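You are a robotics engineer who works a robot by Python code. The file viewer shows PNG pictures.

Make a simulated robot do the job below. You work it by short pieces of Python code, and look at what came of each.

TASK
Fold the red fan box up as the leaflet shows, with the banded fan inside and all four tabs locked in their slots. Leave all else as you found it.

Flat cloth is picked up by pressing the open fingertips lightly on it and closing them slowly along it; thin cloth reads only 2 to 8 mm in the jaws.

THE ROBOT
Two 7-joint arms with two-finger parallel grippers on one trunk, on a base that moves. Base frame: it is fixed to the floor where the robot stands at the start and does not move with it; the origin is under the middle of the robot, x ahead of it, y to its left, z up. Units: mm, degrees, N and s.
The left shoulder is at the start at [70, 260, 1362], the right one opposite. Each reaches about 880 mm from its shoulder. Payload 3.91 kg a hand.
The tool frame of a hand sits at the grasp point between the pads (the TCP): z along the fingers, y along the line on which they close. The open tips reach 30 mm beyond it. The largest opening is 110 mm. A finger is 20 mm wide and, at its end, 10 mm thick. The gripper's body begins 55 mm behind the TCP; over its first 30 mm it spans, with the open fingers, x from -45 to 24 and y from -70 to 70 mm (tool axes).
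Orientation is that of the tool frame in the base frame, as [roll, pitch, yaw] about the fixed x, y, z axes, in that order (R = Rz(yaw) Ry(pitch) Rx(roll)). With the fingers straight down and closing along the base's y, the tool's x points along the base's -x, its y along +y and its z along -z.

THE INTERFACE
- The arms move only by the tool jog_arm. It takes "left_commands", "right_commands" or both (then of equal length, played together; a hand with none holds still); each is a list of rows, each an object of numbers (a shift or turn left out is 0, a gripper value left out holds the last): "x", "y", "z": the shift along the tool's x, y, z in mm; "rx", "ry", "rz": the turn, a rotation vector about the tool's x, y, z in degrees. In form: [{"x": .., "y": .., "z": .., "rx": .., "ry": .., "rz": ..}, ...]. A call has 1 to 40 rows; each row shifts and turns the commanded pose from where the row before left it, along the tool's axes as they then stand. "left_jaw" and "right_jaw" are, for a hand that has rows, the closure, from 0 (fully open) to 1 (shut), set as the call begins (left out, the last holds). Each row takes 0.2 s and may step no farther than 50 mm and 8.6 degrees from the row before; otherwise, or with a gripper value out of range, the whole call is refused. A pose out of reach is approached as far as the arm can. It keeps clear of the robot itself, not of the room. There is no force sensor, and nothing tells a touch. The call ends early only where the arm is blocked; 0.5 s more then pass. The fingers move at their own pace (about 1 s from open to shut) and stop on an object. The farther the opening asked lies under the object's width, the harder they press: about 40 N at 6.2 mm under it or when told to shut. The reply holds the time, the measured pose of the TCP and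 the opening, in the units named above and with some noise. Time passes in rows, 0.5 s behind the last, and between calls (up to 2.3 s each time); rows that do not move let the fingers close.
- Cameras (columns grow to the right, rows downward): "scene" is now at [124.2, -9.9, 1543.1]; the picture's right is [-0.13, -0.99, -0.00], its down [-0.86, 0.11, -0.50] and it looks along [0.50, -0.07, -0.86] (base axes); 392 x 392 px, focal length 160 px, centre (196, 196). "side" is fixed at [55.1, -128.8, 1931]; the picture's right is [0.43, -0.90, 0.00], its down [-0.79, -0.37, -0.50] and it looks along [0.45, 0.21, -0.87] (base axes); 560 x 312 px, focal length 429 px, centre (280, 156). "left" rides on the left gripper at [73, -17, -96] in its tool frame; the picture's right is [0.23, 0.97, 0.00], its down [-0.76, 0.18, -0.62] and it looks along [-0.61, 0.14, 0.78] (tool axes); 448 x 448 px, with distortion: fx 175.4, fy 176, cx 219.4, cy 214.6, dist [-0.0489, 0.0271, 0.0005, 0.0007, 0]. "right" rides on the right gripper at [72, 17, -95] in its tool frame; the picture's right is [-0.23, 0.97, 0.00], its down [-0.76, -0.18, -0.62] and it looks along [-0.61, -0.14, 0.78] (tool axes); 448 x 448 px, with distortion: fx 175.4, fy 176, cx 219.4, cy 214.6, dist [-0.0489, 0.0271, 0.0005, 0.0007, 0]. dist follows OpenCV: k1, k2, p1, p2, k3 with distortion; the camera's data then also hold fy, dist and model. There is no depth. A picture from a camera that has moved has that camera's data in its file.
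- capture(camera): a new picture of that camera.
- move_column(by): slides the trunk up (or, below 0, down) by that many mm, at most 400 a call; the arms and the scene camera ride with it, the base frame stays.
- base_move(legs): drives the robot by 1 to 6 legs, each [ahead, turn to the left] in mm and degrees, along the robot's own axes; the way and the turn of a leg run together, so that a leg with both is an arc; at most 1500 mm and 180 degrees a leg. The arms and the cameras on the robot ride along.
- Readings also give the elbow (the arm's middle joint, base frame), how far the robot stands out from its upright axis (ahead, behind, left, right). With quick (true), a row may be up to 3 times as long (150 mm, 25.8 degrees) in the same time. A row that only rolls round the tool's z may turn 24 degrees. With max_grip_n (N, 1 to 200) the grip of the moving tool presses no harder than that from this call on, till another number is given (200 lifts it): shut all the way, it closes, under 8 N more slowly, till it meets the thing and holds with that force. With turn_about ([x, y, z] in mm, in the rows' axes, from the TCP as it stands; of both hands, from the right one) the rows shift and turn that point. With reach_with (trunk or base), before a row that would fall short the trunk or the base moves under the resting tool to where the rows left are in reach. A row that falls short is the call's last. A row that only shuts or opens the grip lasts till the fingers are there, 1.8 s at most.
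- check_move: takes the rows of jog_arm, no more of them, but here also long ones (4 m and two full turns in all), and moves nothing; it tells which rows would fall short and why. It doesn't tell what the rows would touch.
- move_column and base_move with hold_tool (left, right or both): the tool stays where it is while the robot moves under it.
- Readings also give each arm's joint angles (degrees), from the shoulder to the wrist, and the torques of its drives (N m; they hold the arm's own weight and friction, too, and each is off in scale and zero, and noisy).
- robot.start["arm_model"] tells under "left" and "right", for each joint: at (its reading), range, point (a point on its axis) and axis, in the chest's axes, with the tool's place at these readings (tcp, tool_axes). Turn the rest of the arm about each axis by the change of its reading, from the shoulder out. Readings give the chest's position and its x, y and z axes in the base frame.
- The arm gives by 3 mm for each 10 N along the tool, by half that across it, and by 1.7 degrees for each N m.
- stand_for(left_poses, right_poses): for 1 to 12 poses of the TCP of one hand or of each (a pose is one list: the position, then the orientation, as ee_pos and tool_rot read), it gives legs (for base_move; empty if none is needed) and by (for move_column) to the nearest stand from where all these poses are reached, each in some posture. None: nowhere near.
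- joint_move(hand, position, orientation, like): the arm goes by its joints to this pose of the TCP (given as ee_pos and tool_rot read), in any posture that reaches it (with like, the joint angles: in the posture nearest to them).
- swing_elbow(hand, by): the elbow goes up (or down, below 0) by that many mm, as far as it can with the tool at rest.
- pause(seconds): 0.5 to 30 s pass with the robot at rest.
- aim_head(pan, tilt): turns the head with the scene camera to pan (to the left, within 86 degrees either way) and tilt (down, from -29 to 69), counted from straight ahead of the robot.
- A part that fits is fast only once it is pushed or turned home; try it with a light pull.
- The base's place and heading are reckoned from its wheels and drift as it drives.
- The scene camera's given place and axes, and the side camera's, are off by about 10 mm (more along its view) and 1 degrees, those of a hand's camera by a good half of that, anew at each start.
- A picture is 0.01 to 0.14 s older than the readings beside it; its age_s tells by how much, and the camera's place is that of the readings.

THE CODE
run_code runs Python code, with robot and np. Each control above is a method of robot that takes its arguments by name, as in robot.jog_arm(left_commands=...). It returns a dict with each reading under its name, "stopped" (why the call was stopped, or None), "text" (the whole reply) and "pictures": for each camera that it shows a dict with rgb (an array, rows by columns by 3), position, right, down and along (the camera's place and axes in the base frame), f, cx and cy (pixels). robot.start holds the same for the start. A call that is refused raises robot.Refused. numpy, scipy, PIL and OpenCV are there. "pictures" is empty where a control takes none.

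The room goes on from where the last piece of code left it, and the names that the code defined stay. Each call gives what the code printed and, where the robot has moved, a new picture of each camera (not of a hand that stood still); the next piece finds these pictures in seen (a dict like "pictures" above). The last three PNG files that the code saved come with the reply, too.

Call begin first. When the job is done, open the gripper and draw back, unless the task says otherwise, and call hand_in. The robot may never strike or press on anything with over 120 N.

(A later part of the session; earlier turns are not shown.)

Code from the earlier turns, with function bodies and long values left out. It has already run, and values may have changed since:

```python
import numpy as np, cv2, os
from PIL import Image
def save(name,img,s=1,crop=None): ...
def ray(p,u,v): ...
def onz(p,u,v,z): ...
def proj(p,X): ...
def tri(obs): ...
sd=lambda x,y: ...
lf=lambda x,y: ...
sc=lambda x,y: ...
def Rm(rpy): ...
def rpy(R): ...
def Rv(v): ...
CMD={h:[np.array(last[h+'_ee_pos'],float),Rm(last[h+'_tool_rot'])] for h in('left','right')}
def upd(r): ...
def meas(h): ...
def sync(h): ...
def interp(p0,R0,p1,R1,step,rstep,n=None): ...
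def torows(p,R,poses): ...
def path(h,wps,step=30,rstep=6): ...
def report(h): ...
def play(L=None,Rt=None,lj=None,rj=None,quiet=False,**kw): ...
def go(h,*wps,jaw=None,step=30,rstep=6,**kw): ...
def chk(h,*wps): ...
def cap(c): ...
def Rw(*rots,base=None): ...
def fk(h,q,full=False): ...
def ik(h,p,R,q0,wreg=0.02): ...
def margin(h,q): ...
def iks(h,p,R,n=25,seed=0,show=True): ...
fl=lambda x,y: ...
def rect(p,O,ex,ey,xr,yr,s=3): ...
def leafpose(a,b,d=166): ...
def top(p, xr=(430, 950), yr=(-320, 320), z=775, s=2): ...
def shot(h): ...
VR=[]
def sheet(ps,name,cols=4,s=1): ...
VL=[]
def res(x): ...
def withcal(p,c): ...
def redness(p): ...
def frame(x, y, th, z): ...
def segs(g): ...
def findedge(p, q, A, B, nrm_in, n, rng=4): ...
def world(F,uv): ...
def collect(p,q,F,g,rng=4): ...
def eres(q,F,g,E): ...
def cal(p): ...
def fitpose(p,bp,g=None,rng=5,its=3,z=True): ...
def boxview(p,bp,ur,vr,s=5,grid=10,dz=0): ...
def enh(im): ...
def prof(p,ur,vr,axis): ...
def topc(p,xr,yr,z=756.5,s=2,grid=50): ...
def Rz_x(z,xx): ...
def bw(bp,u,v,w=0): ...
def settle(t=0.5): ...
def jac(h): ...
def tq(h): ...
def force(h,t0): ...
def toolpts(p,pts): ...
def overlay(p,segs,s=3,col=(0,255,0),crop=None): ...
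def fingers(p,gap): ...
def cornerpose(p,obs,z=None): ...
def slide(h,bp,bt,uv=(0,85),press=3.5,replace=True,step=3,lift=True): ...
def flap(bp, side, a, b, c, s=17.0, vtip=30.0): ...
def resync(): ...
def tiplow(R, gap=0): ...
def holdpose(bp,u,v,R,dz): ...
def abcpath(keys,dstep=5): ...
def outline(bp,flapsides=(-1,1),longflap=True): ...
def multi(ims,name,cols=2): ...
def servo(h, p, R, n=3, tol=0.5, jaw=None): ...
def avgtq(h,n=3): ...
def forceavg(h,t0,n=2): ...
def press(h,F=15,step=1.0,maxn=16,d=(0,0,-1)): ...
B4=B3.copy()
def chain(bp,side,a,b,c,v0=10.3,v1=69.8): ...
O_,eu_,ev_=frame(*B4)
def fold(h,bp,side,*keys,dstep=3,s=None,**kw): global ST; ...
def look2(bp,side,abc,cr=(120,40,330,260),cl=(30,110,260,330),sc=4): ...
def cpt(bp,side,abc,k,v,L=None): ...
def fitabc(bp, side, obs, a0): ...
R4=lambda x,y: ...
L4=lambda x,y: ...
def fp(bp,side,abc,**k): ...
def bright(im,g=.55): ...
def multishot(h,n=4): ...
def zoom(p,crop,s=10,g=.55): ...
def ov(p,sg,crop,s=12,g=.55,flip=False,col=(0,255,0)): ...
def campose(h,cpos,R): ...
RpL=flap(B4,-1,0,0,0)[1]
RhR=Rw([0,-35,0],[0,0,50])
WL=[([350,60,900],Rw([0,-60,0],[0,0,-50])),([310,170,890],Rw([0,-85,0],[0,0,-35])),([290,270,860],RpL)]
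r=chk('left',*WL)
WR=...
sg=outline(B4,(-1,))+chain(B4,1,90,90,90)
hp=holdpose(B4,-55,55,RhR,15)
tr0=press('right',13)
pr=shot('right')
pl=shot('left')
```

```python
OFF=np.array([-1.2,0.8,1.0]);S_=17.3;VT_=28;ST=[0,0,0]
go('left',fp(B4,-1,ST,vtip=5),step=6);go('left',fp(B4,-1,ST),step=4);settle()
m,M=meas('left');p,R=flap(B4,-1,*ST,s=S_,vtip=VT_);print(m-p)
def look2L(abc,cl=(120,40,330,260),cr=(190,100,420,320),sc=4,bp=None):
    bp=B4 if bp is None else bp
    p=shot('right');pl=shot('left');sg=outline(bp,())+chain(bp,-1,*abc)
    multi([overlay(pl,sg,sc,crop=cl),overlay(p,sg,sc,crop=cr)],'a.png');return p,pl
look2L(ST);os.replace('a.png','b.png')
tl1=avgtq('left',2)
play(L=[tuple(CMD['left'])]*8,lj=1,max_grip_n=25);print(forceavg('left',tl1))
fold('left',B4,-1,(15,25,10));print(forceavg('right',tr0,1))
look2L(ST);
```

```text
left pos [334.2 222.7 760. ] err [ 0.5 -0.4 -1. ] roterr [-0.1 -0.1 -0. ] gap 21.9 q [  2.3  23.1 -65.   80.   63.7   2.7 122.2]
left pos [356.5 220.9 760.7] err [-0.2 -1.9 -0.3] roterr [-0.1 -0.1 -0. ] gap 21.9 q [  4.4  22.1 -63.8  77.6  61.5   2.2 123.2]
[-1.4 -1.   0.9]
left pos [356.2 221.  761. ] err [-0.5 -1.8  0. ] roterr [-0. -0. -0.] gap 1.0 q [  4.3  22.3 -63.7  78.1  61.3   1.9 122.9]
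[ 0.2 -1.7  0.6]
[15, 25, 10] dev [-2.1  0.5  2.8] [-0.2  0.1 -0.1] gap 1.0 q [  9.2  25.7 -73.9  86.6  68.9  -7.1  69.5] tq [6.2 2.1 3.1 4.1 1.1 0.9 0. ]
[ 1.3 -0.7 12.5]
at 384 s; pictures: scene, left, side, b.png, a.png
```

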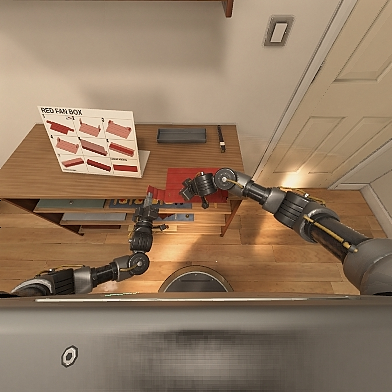

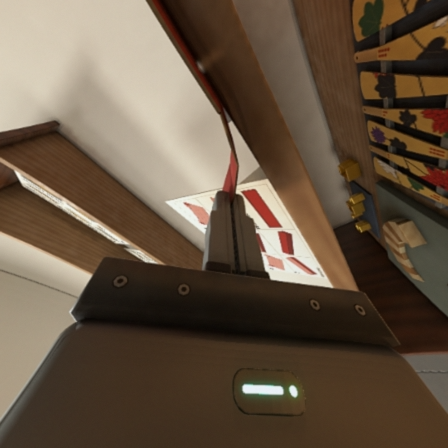

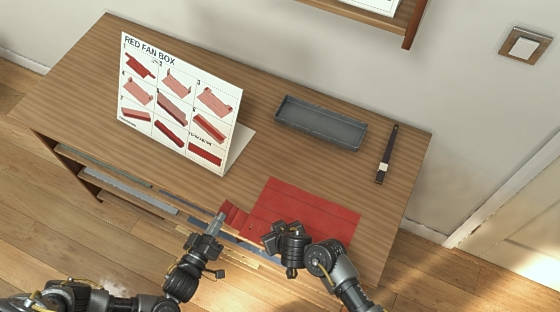

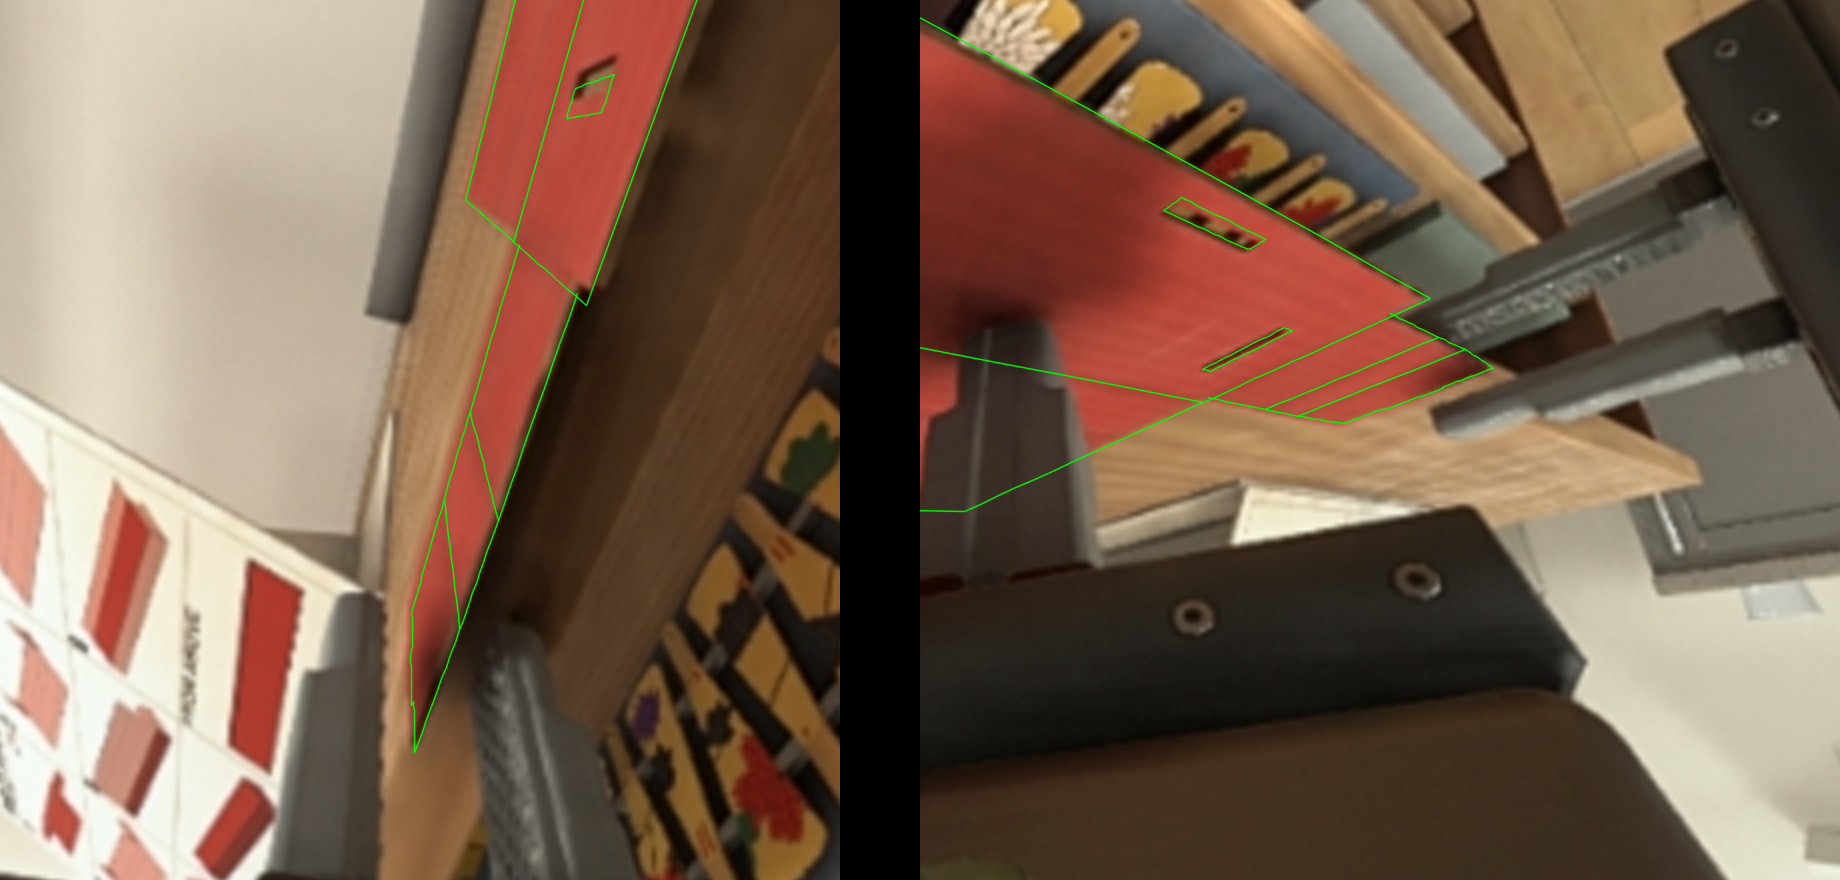

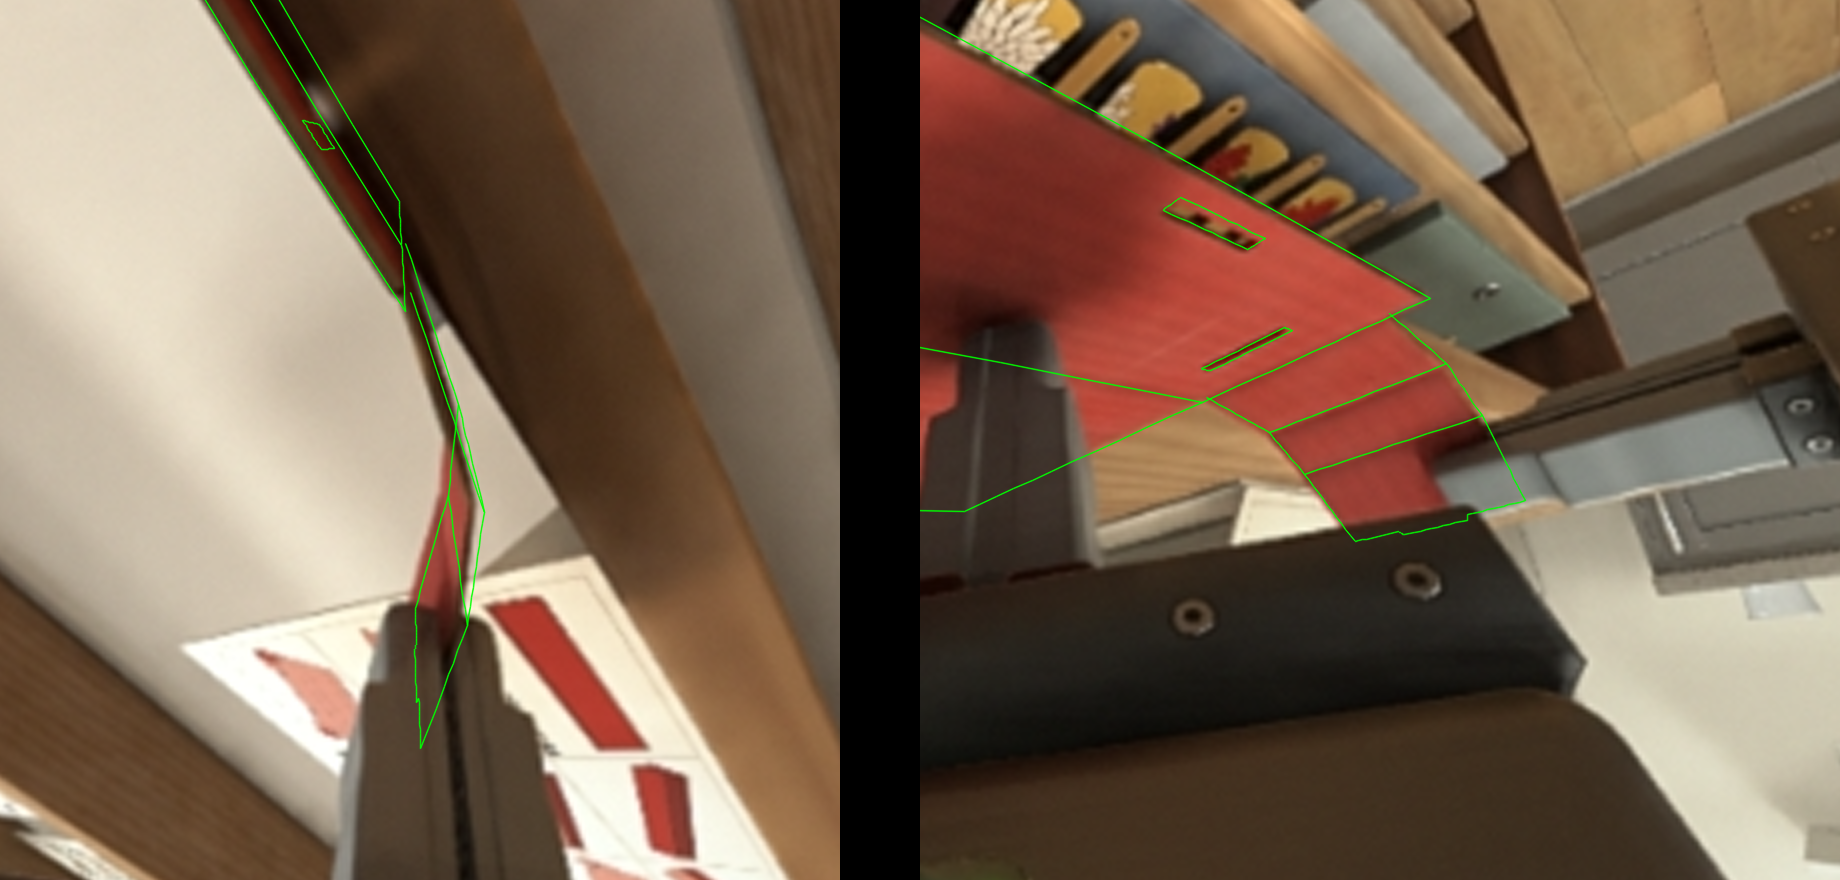

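```python
K=[(90,38,10),(119,40,10),(76,65,5),(75,112,2),(75,118,1),(77,82,15),(77,77,112),(90,76,104),(90,90,90)]
chk('left',*[fp(B4,-1,k) for k in abcpath([ST]+K,17)])
fold('left',B4,-1,K[0],K[1]);print(forceavg('right',tr0,1))
look2L(ST);os.replace('a.png','b.png')
fold('left',B4,-1,K[2],K[3]);print(forceavg('right',tr0,1))
look2L(ST);
```

```text
every row is in reach
[119, 40, 10] dev [-0.6 -0.8  1.9] [-0.1 -0.4 -0.1] gap 1.0 q [  9.6  10.5 -74.2  79.7  70.5  -5.6 -58.2] tq [ 5.5 -2.1  1.2  4.7  0.7  0.9  0. ]
[-0.  -1.3 14.3]
[75, 112, 2] dev [-0.3  0.1  1.2] [-0.  -0.2 -0.3] gap 1.0 q [  9.6  13.1 -74.5  78.5  70.2  -5.2 -74.6] tq [ 6.6 -1.4  2.3  4.2  1.   0.8  0. ]
[-0.3 -1.1 13.8]
at 402 s; pictures: scene, left, side, b.png, a.png
```

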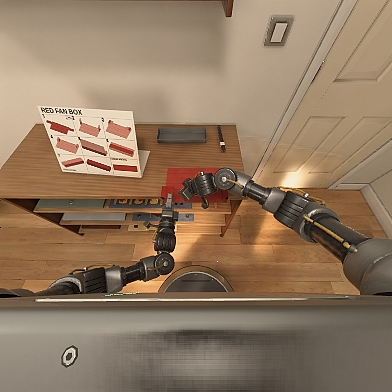

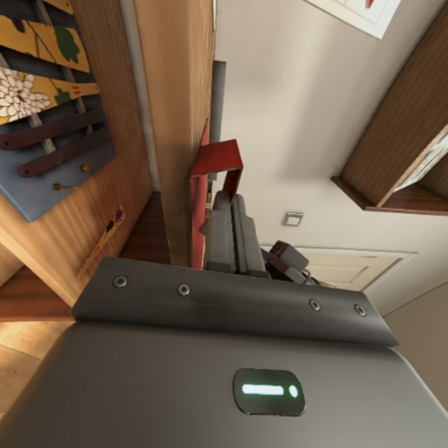

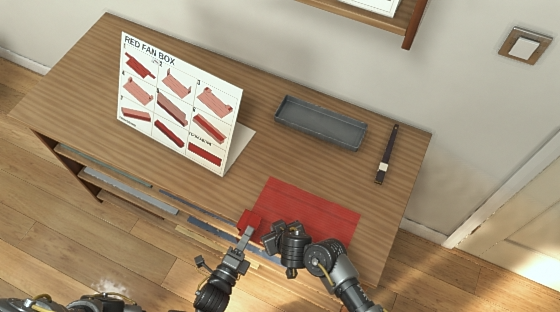

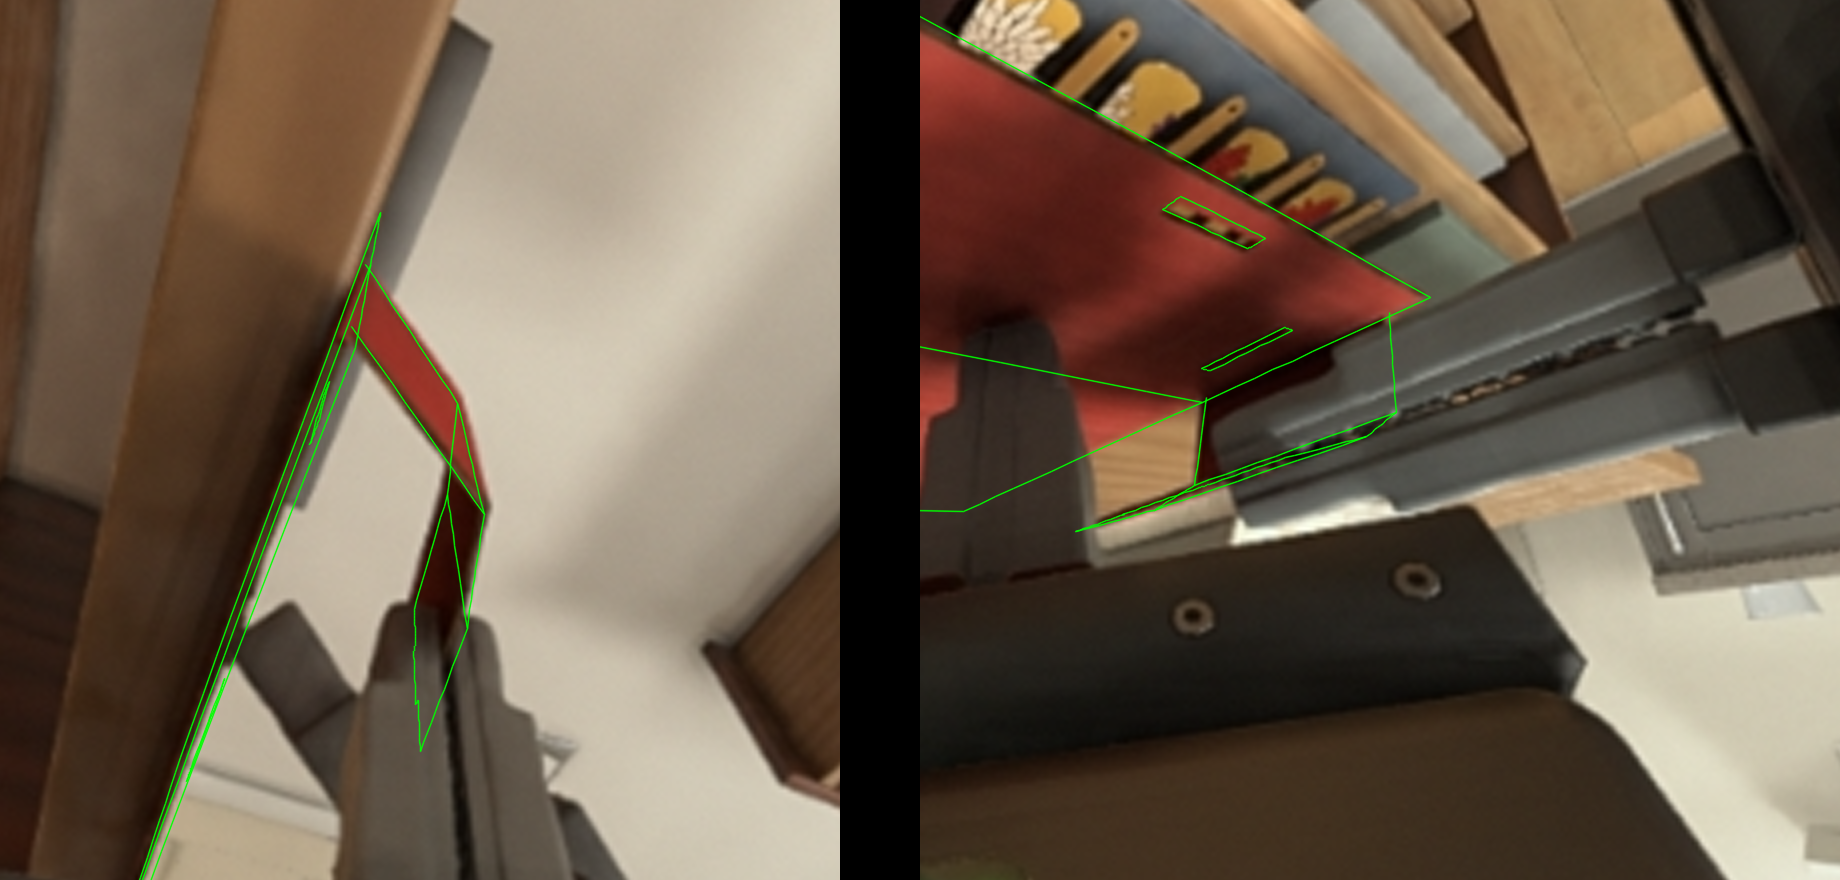

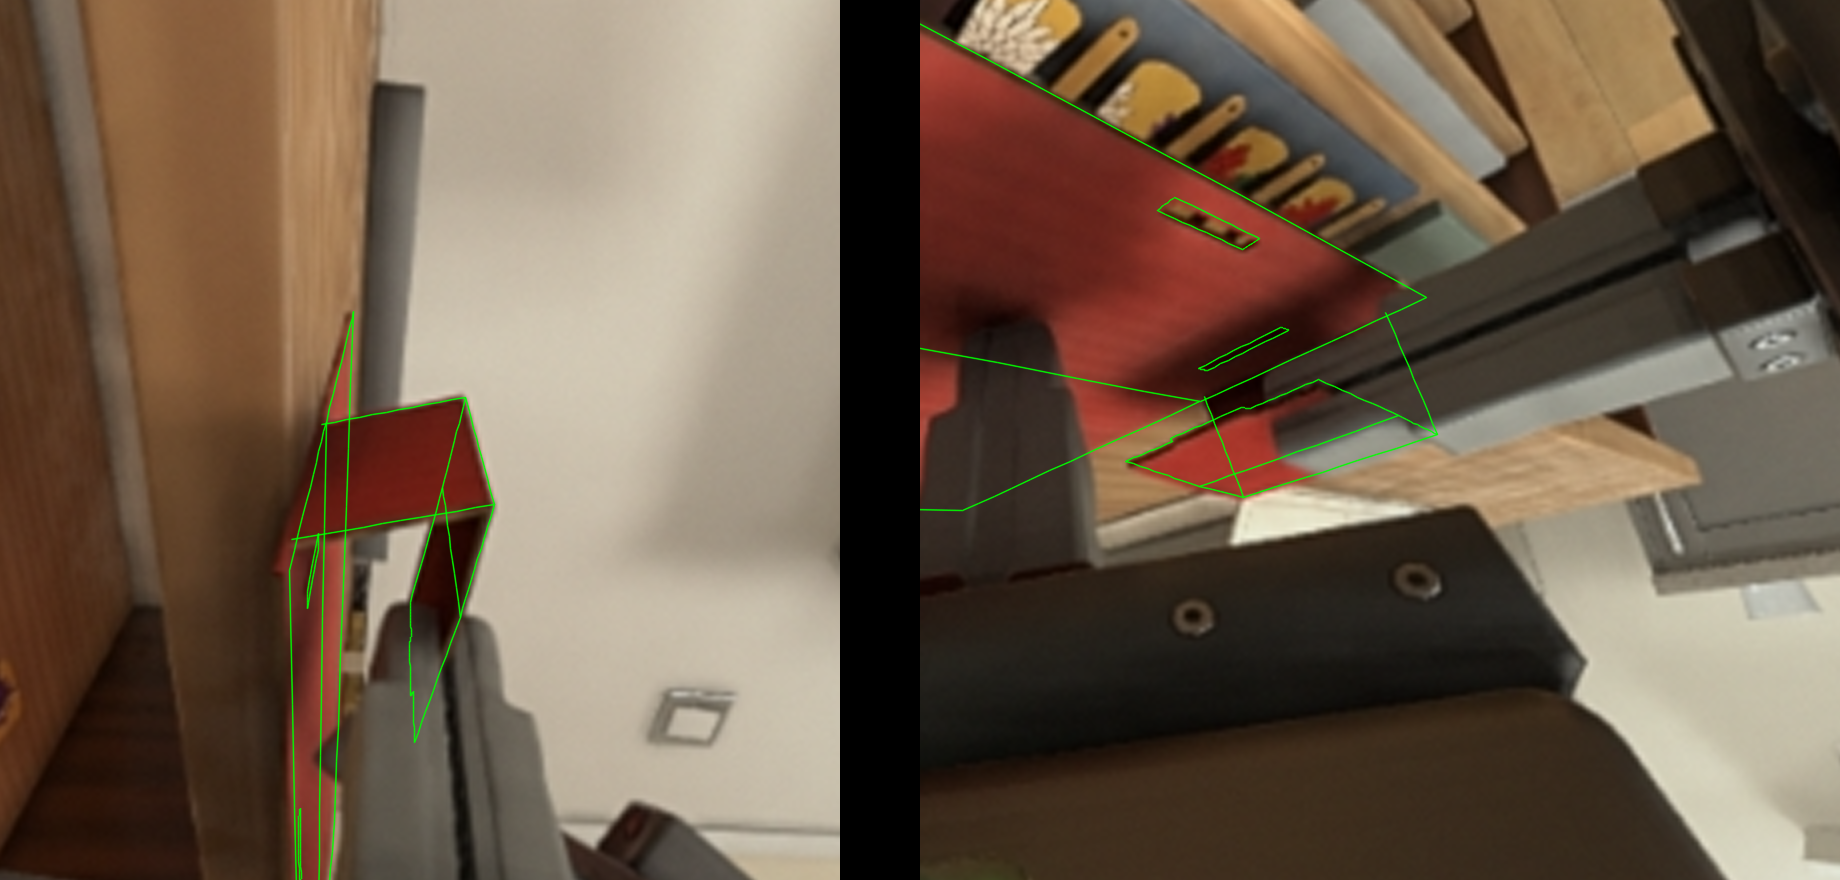

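```python
OFF=np.array([-0.8,0.8,0.0])
fold('left',B4,-1,K[4]);print(forceavg('right',tr0,1))
fold('left',B4,-1,K[5],K[6]);print(forceavg('right',tr0,1))
fold('left',B4,-1,K[7]);print(forceavg('right',tr0,1))
pr=multishot('right');CRr=(225,150,320,240)
multi([ov(pr,outline(B4,())+chain(B4,-1,*ST),CRr,9,flip=True),zoom(pr,CRr,9)[::-1,::-1]],'a.png')
```

```text
[75, 118, 1] dev [-0.6 -0.5 -0.1] [ 0.1 -0.5 -0.5] gap 1.0 q [  9.9  12.9 -75.1  76.8  70.5  -4.8 -78.3] tq [ 7.6 -0.5  2.8  4.2  1.4  0.8  0. ]
[ 1.4 -0.4 12.5]
[77, 77, 112] dev [-0.  -0.3  0.5] [-0.1 -0.   0.1] gap 1.0 q [  11.4   15.5  -78.3   78.2   72.9   -7.5 -148.5] tq [6.6 0.5 2.9 4.3 2.2 1.1 0. ]
[-0.7 -1.2 14.8]
[90, 76, 104] dev [-1.3 -0.2 -0.2] [-0.1 -0.  -0.2] gap 1.0 q [  11.6   14.3  -78.8   76.5   73.1   -7.4 -152. ] tq [ 7.6 -1.   2.5  4.3  1.3  1.3 -0. ]
[-0.4 -0.8 13.9]
at 417 s; pictures: scene, left, side, a.png
```

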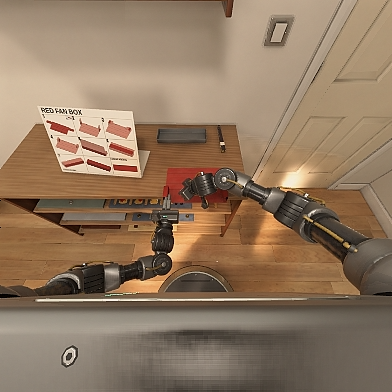

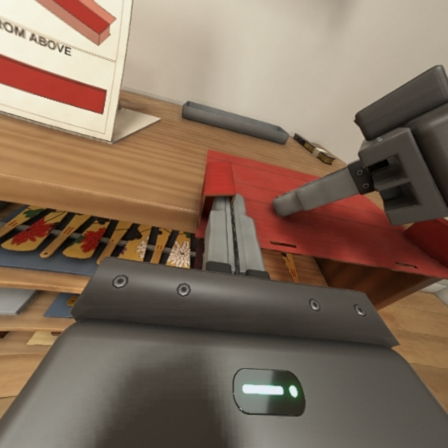

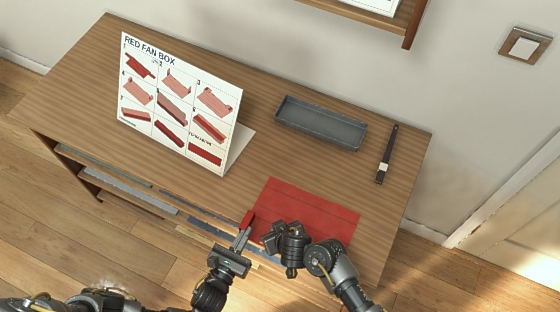

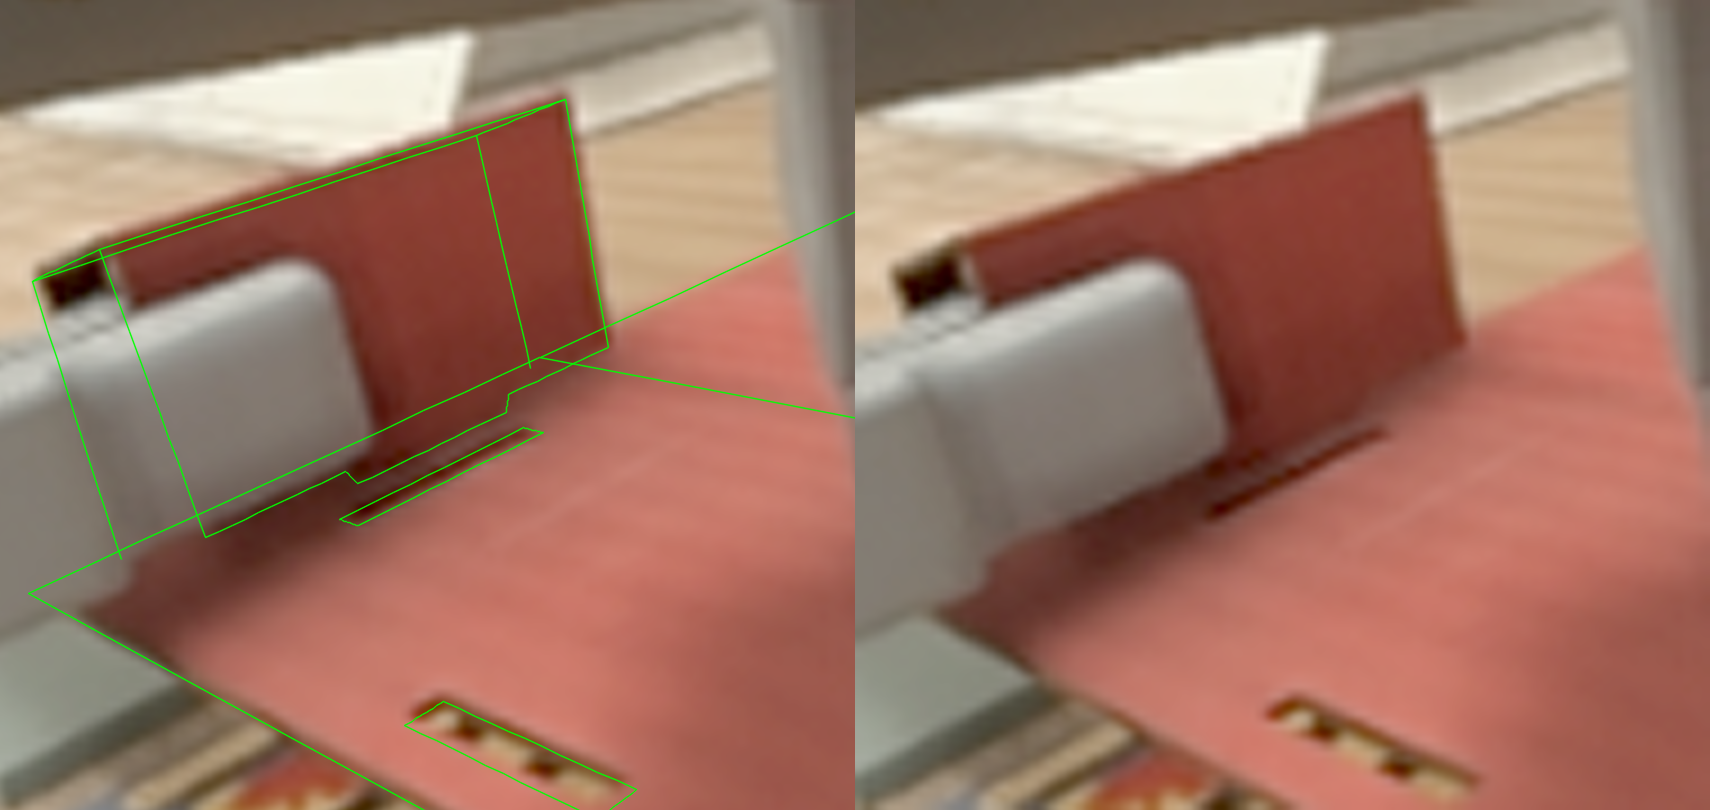

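```python
tl1=avgtq('left')
for b in(82,86,90):
    fold('left',B4,-1,(90,b,180-b));f=forceavg('left',tl1);print(meas('left')[0],f)
for i in range(4):
    if f[2]>5: break
    go('left',CMD['left'][0]-[0,0,.8],quiet=True);f=forceavg('left',tl1);print(meas('left')[0],f)
pr=multishot('right');prS=pr
multi([ov(pr,outline(B4,())+chain(B4,-1,*ST),CRr,9,flip=True),zoom(pr,CRr,9)[::-1,::-1]],'a.png')
```

```text
[90, 82, 98] dev [-0.8  0.3  1.1] [-0.3 -0.1 -0.2] gap 1.0 q [  11.6   14.   -78.8   76.    73.    -7.2 -151.7] tq [ 6.5 -1.4  1.6  4.2  1.1  1.2 -0.1]
[356.  127.4 780.8] [2.  0.7 0.6]
[90, 86, 94] dev [-0.6 -0.7  1.4] [-0.1 -0.1 -0.2] gap 1.0 q [  11.5   13.8  -78.7   75.4   72.9   -7.  -151.4] tq [ 6.4 -0.1  2.1  3.9  1.8  0.9 -0. ]
[356.2 126.6 779.6] [ 2.2 -1.6  0.9]
[90, 90, 90] dev [-0.1  0.8  0. ] [-0.1 -0.1 -0.2] gap 1.0 q [  11.4   13.7  -78.6   74.8   72.9   -6.7 -151. ] tq [ 5.3 -0.9  1.7  3.5  1.1  0.6  0. ]
[356.6 127.7 776.7] [2.  0.3 3.8]
[356.5 127.7 776.5] [2.  0.6 5.8]
at 426 s; pictures: scene, left, side, a.png
```

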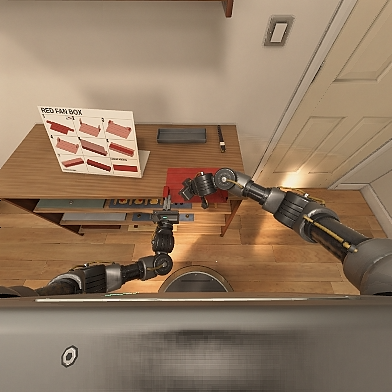

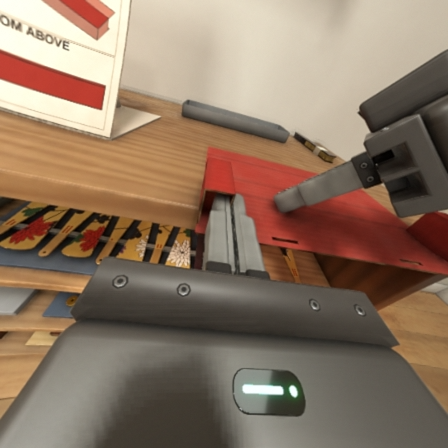

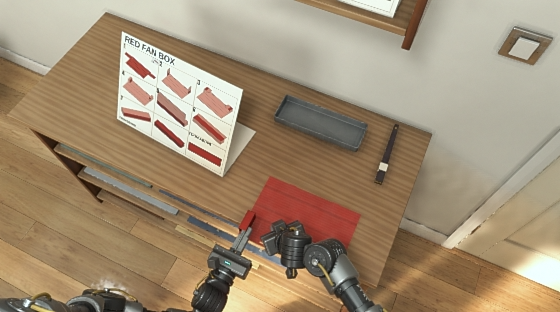

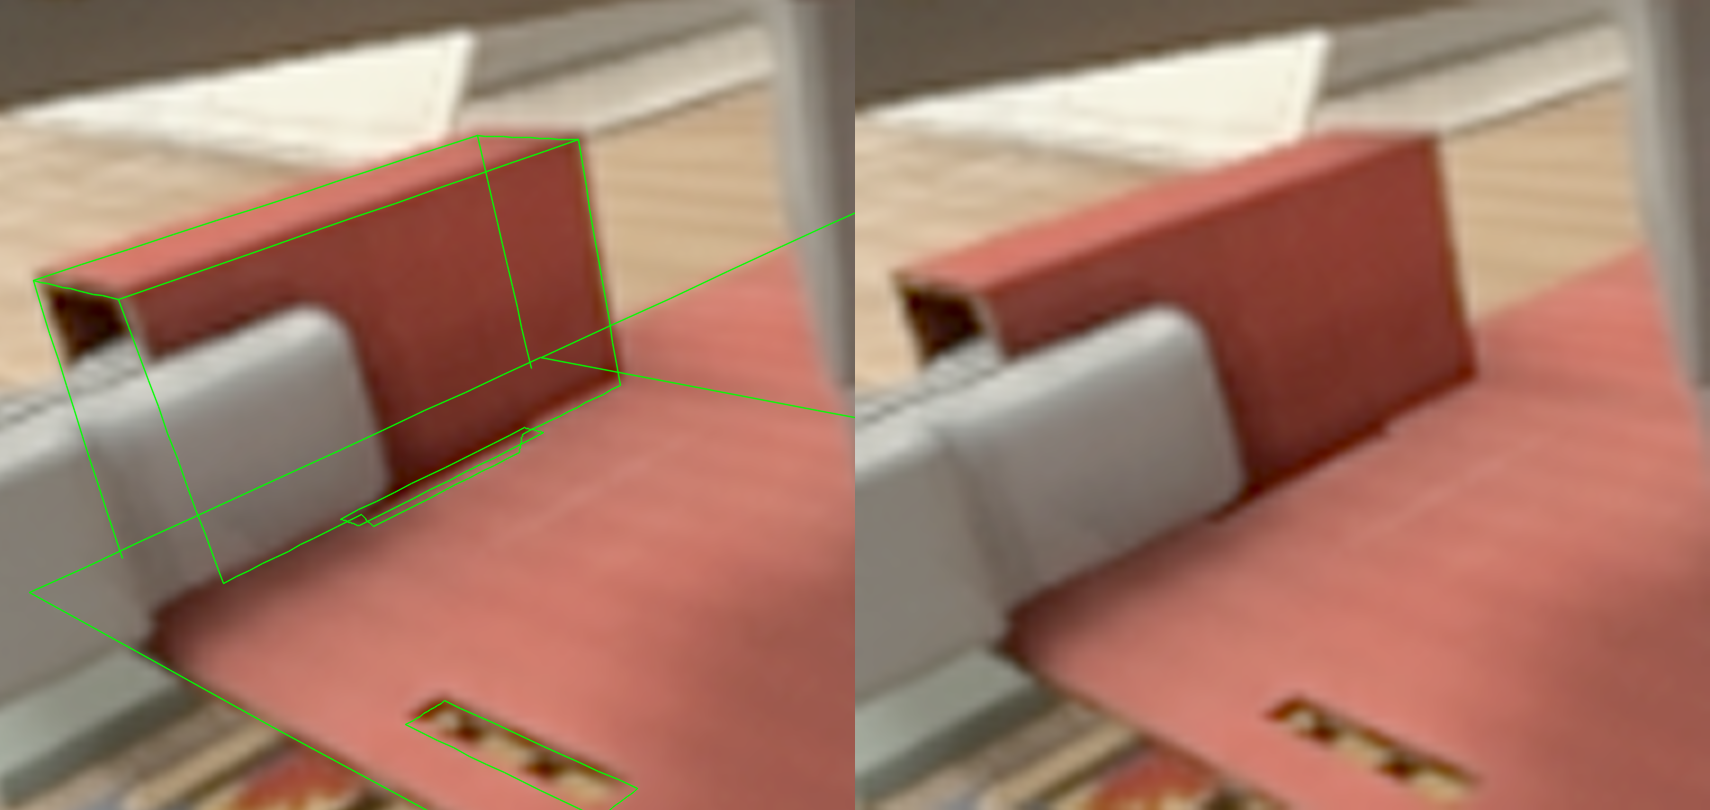

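```python
c1=CMD['left'][0].copy()
go('left',c1+[0,0,-2],quiet=True);print(meas('left')[0],forceavg('left',tl1))
ims=[]
for d in[(0,0,1.2),(0,-4,1.2),(0,4,1.2),(0,0,-.5)]:
    go('left',c1+d,step=1.5,quiet=True);f=forceavg('left',tl1);print(d,meas('left')[0],f)
    if d[1]: ims.append(zoom(multishot('right'),CRr,8)[::-1,::-1])
play(L=[tuple(CMD['left'])]*5,lj=1-9/110)
go('left',CMD['left'][0]+[0,0,1.8],quiet=True)
go('left',CMD['left'][0]-50*ev_,step=4);settle(1)
ims.append(zoom(multishot('right'),CRr,8)[::-1,::-1])
multi(ims,'a.png')
```

```text
[356.5 127.7 776.4] [1.2 0.9 8.8]
(0, 0, 1.2) [356.5 127.7 776.7] [ 1.2 -0.8 -1.3]
(0, -4, 1.2) [356.5 126.3 776.8] [-1.1  4.8  0.6]
(0, 4, 1.2) [356.1 128.1 778.6] [ 1.3 -5.3  0.5]
(0, 0, -0.5) [356.9 127.8 776.7] [-1.2  1.5  5.6]
left pos [355.6 127.7 775.8] err [-0.4 -0.   0.4] roterr [-0.1 -0.3 -0.1] gap 10.0 q [  11.3   13.4  -78.3   74.1   72.8   -6.2 -150.7]
left pos [308.2 128.3 777.1] err [ 2.2 -0.  -0.1] roterr [-0.1 -0.4 -0.2] gap 10.0 q [   4.2   14.5  -75.5   80.9   73.5   -1.1 -156.6]
at 441 s; pictures: scene, left, side, a.png
```

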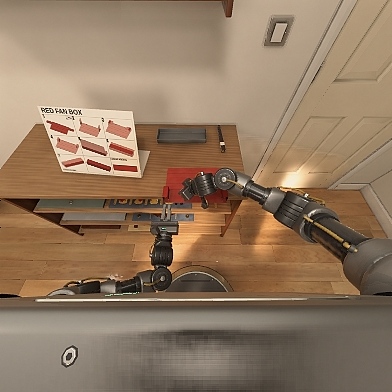

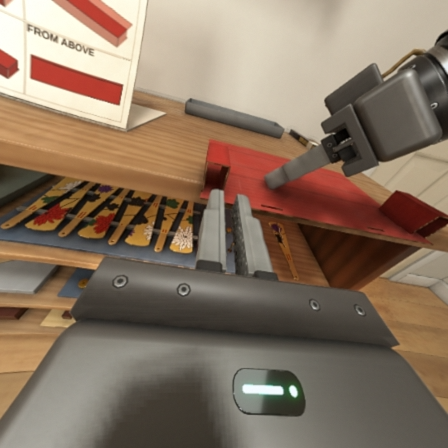

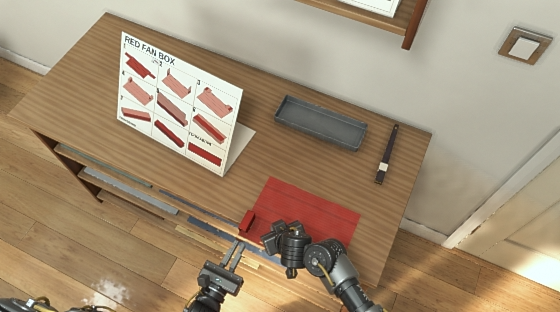

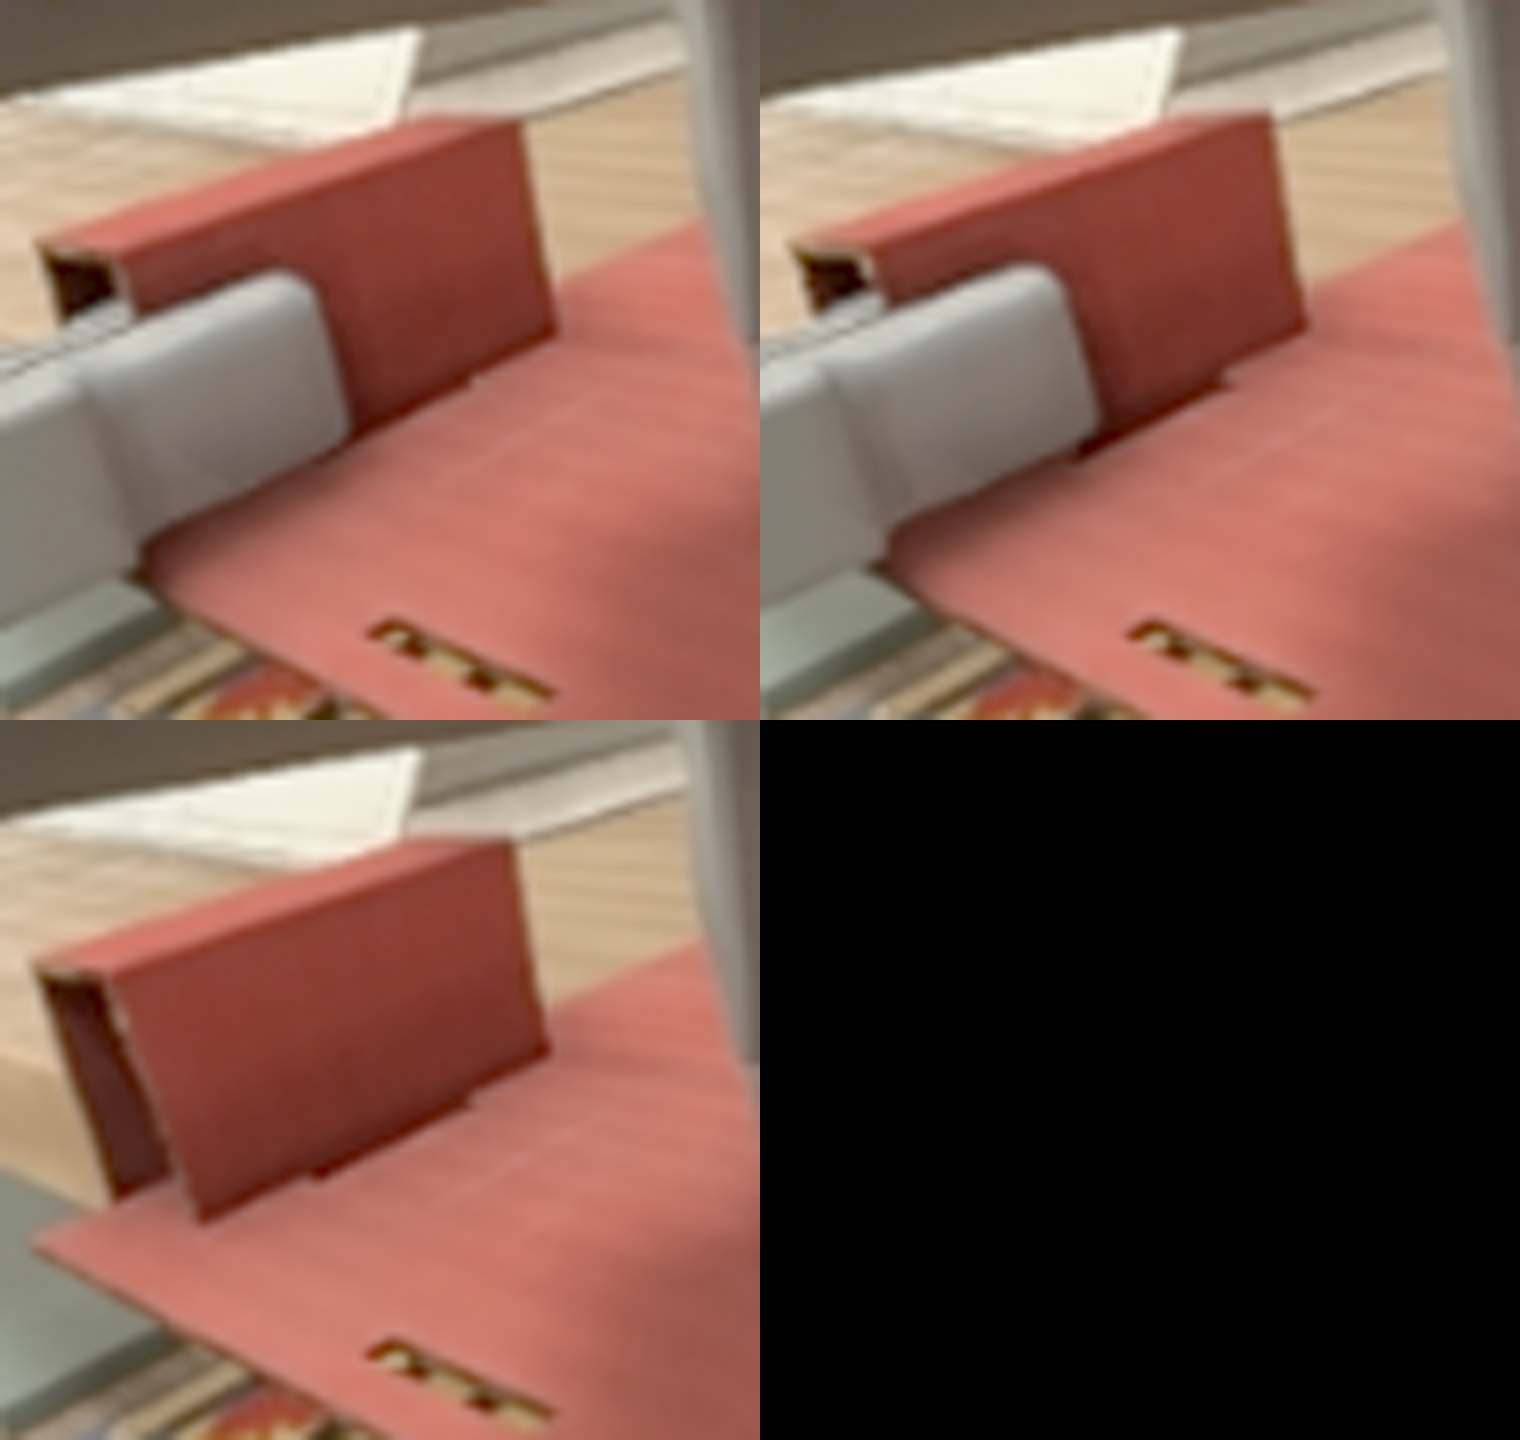

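```python
go('right',CMD['right'][0]+[0,0,30],step=4);go('right',CMD['right'][0]+[-10,-40,70],step=15)
w=campose('left',bw(B4,-140,-136,12),flap(B4,-1,180,0,0)[1])
go('left',CMD['left'][0]-10*ev_,quiet=True);go('left',w,step=10);settle();p=multishot('left')
Image.fromarray(zoom(p,(160,50,280,170),7)).save('b.png')
multi([zoom(VL[0],(10,130,120,260),6,.7),zoom(VR[5],(0,130,130,210),6,.7),zoom(VR[3],(160,175,240,260),6,.7),zoom(VR[6],(180,170,250,250),6,.7)],'a.png')
```

```text
right pos [405.5  47.1 814.1] err [-1.7 -0.4  3.8] roterr [ 0.7 -0.3 -0. ] gap 0.1 q [ 45.   10.4 -66.5  84.1 -46.8 -44.   70.4]
right pos [395.1   6.  882.8] err [-2.1 -1.5  2.5] roterr [ 0.7 -0.3 -0. ] gap 0.1 q [ 48.4  15.2 -59.6  98.  -66.5 -45.7  87.6]
left pos [318.7  67.6 790.6] err [0.5 0.1 0.6] roterr [ 0.2 -0.   0.1] gap 10.0 q [ -3.3   3.1 -57.5  81.7  57.9   7.7 -80. ]
at 450 s; pictures: scene, right, left, side, b.png, a.png
```

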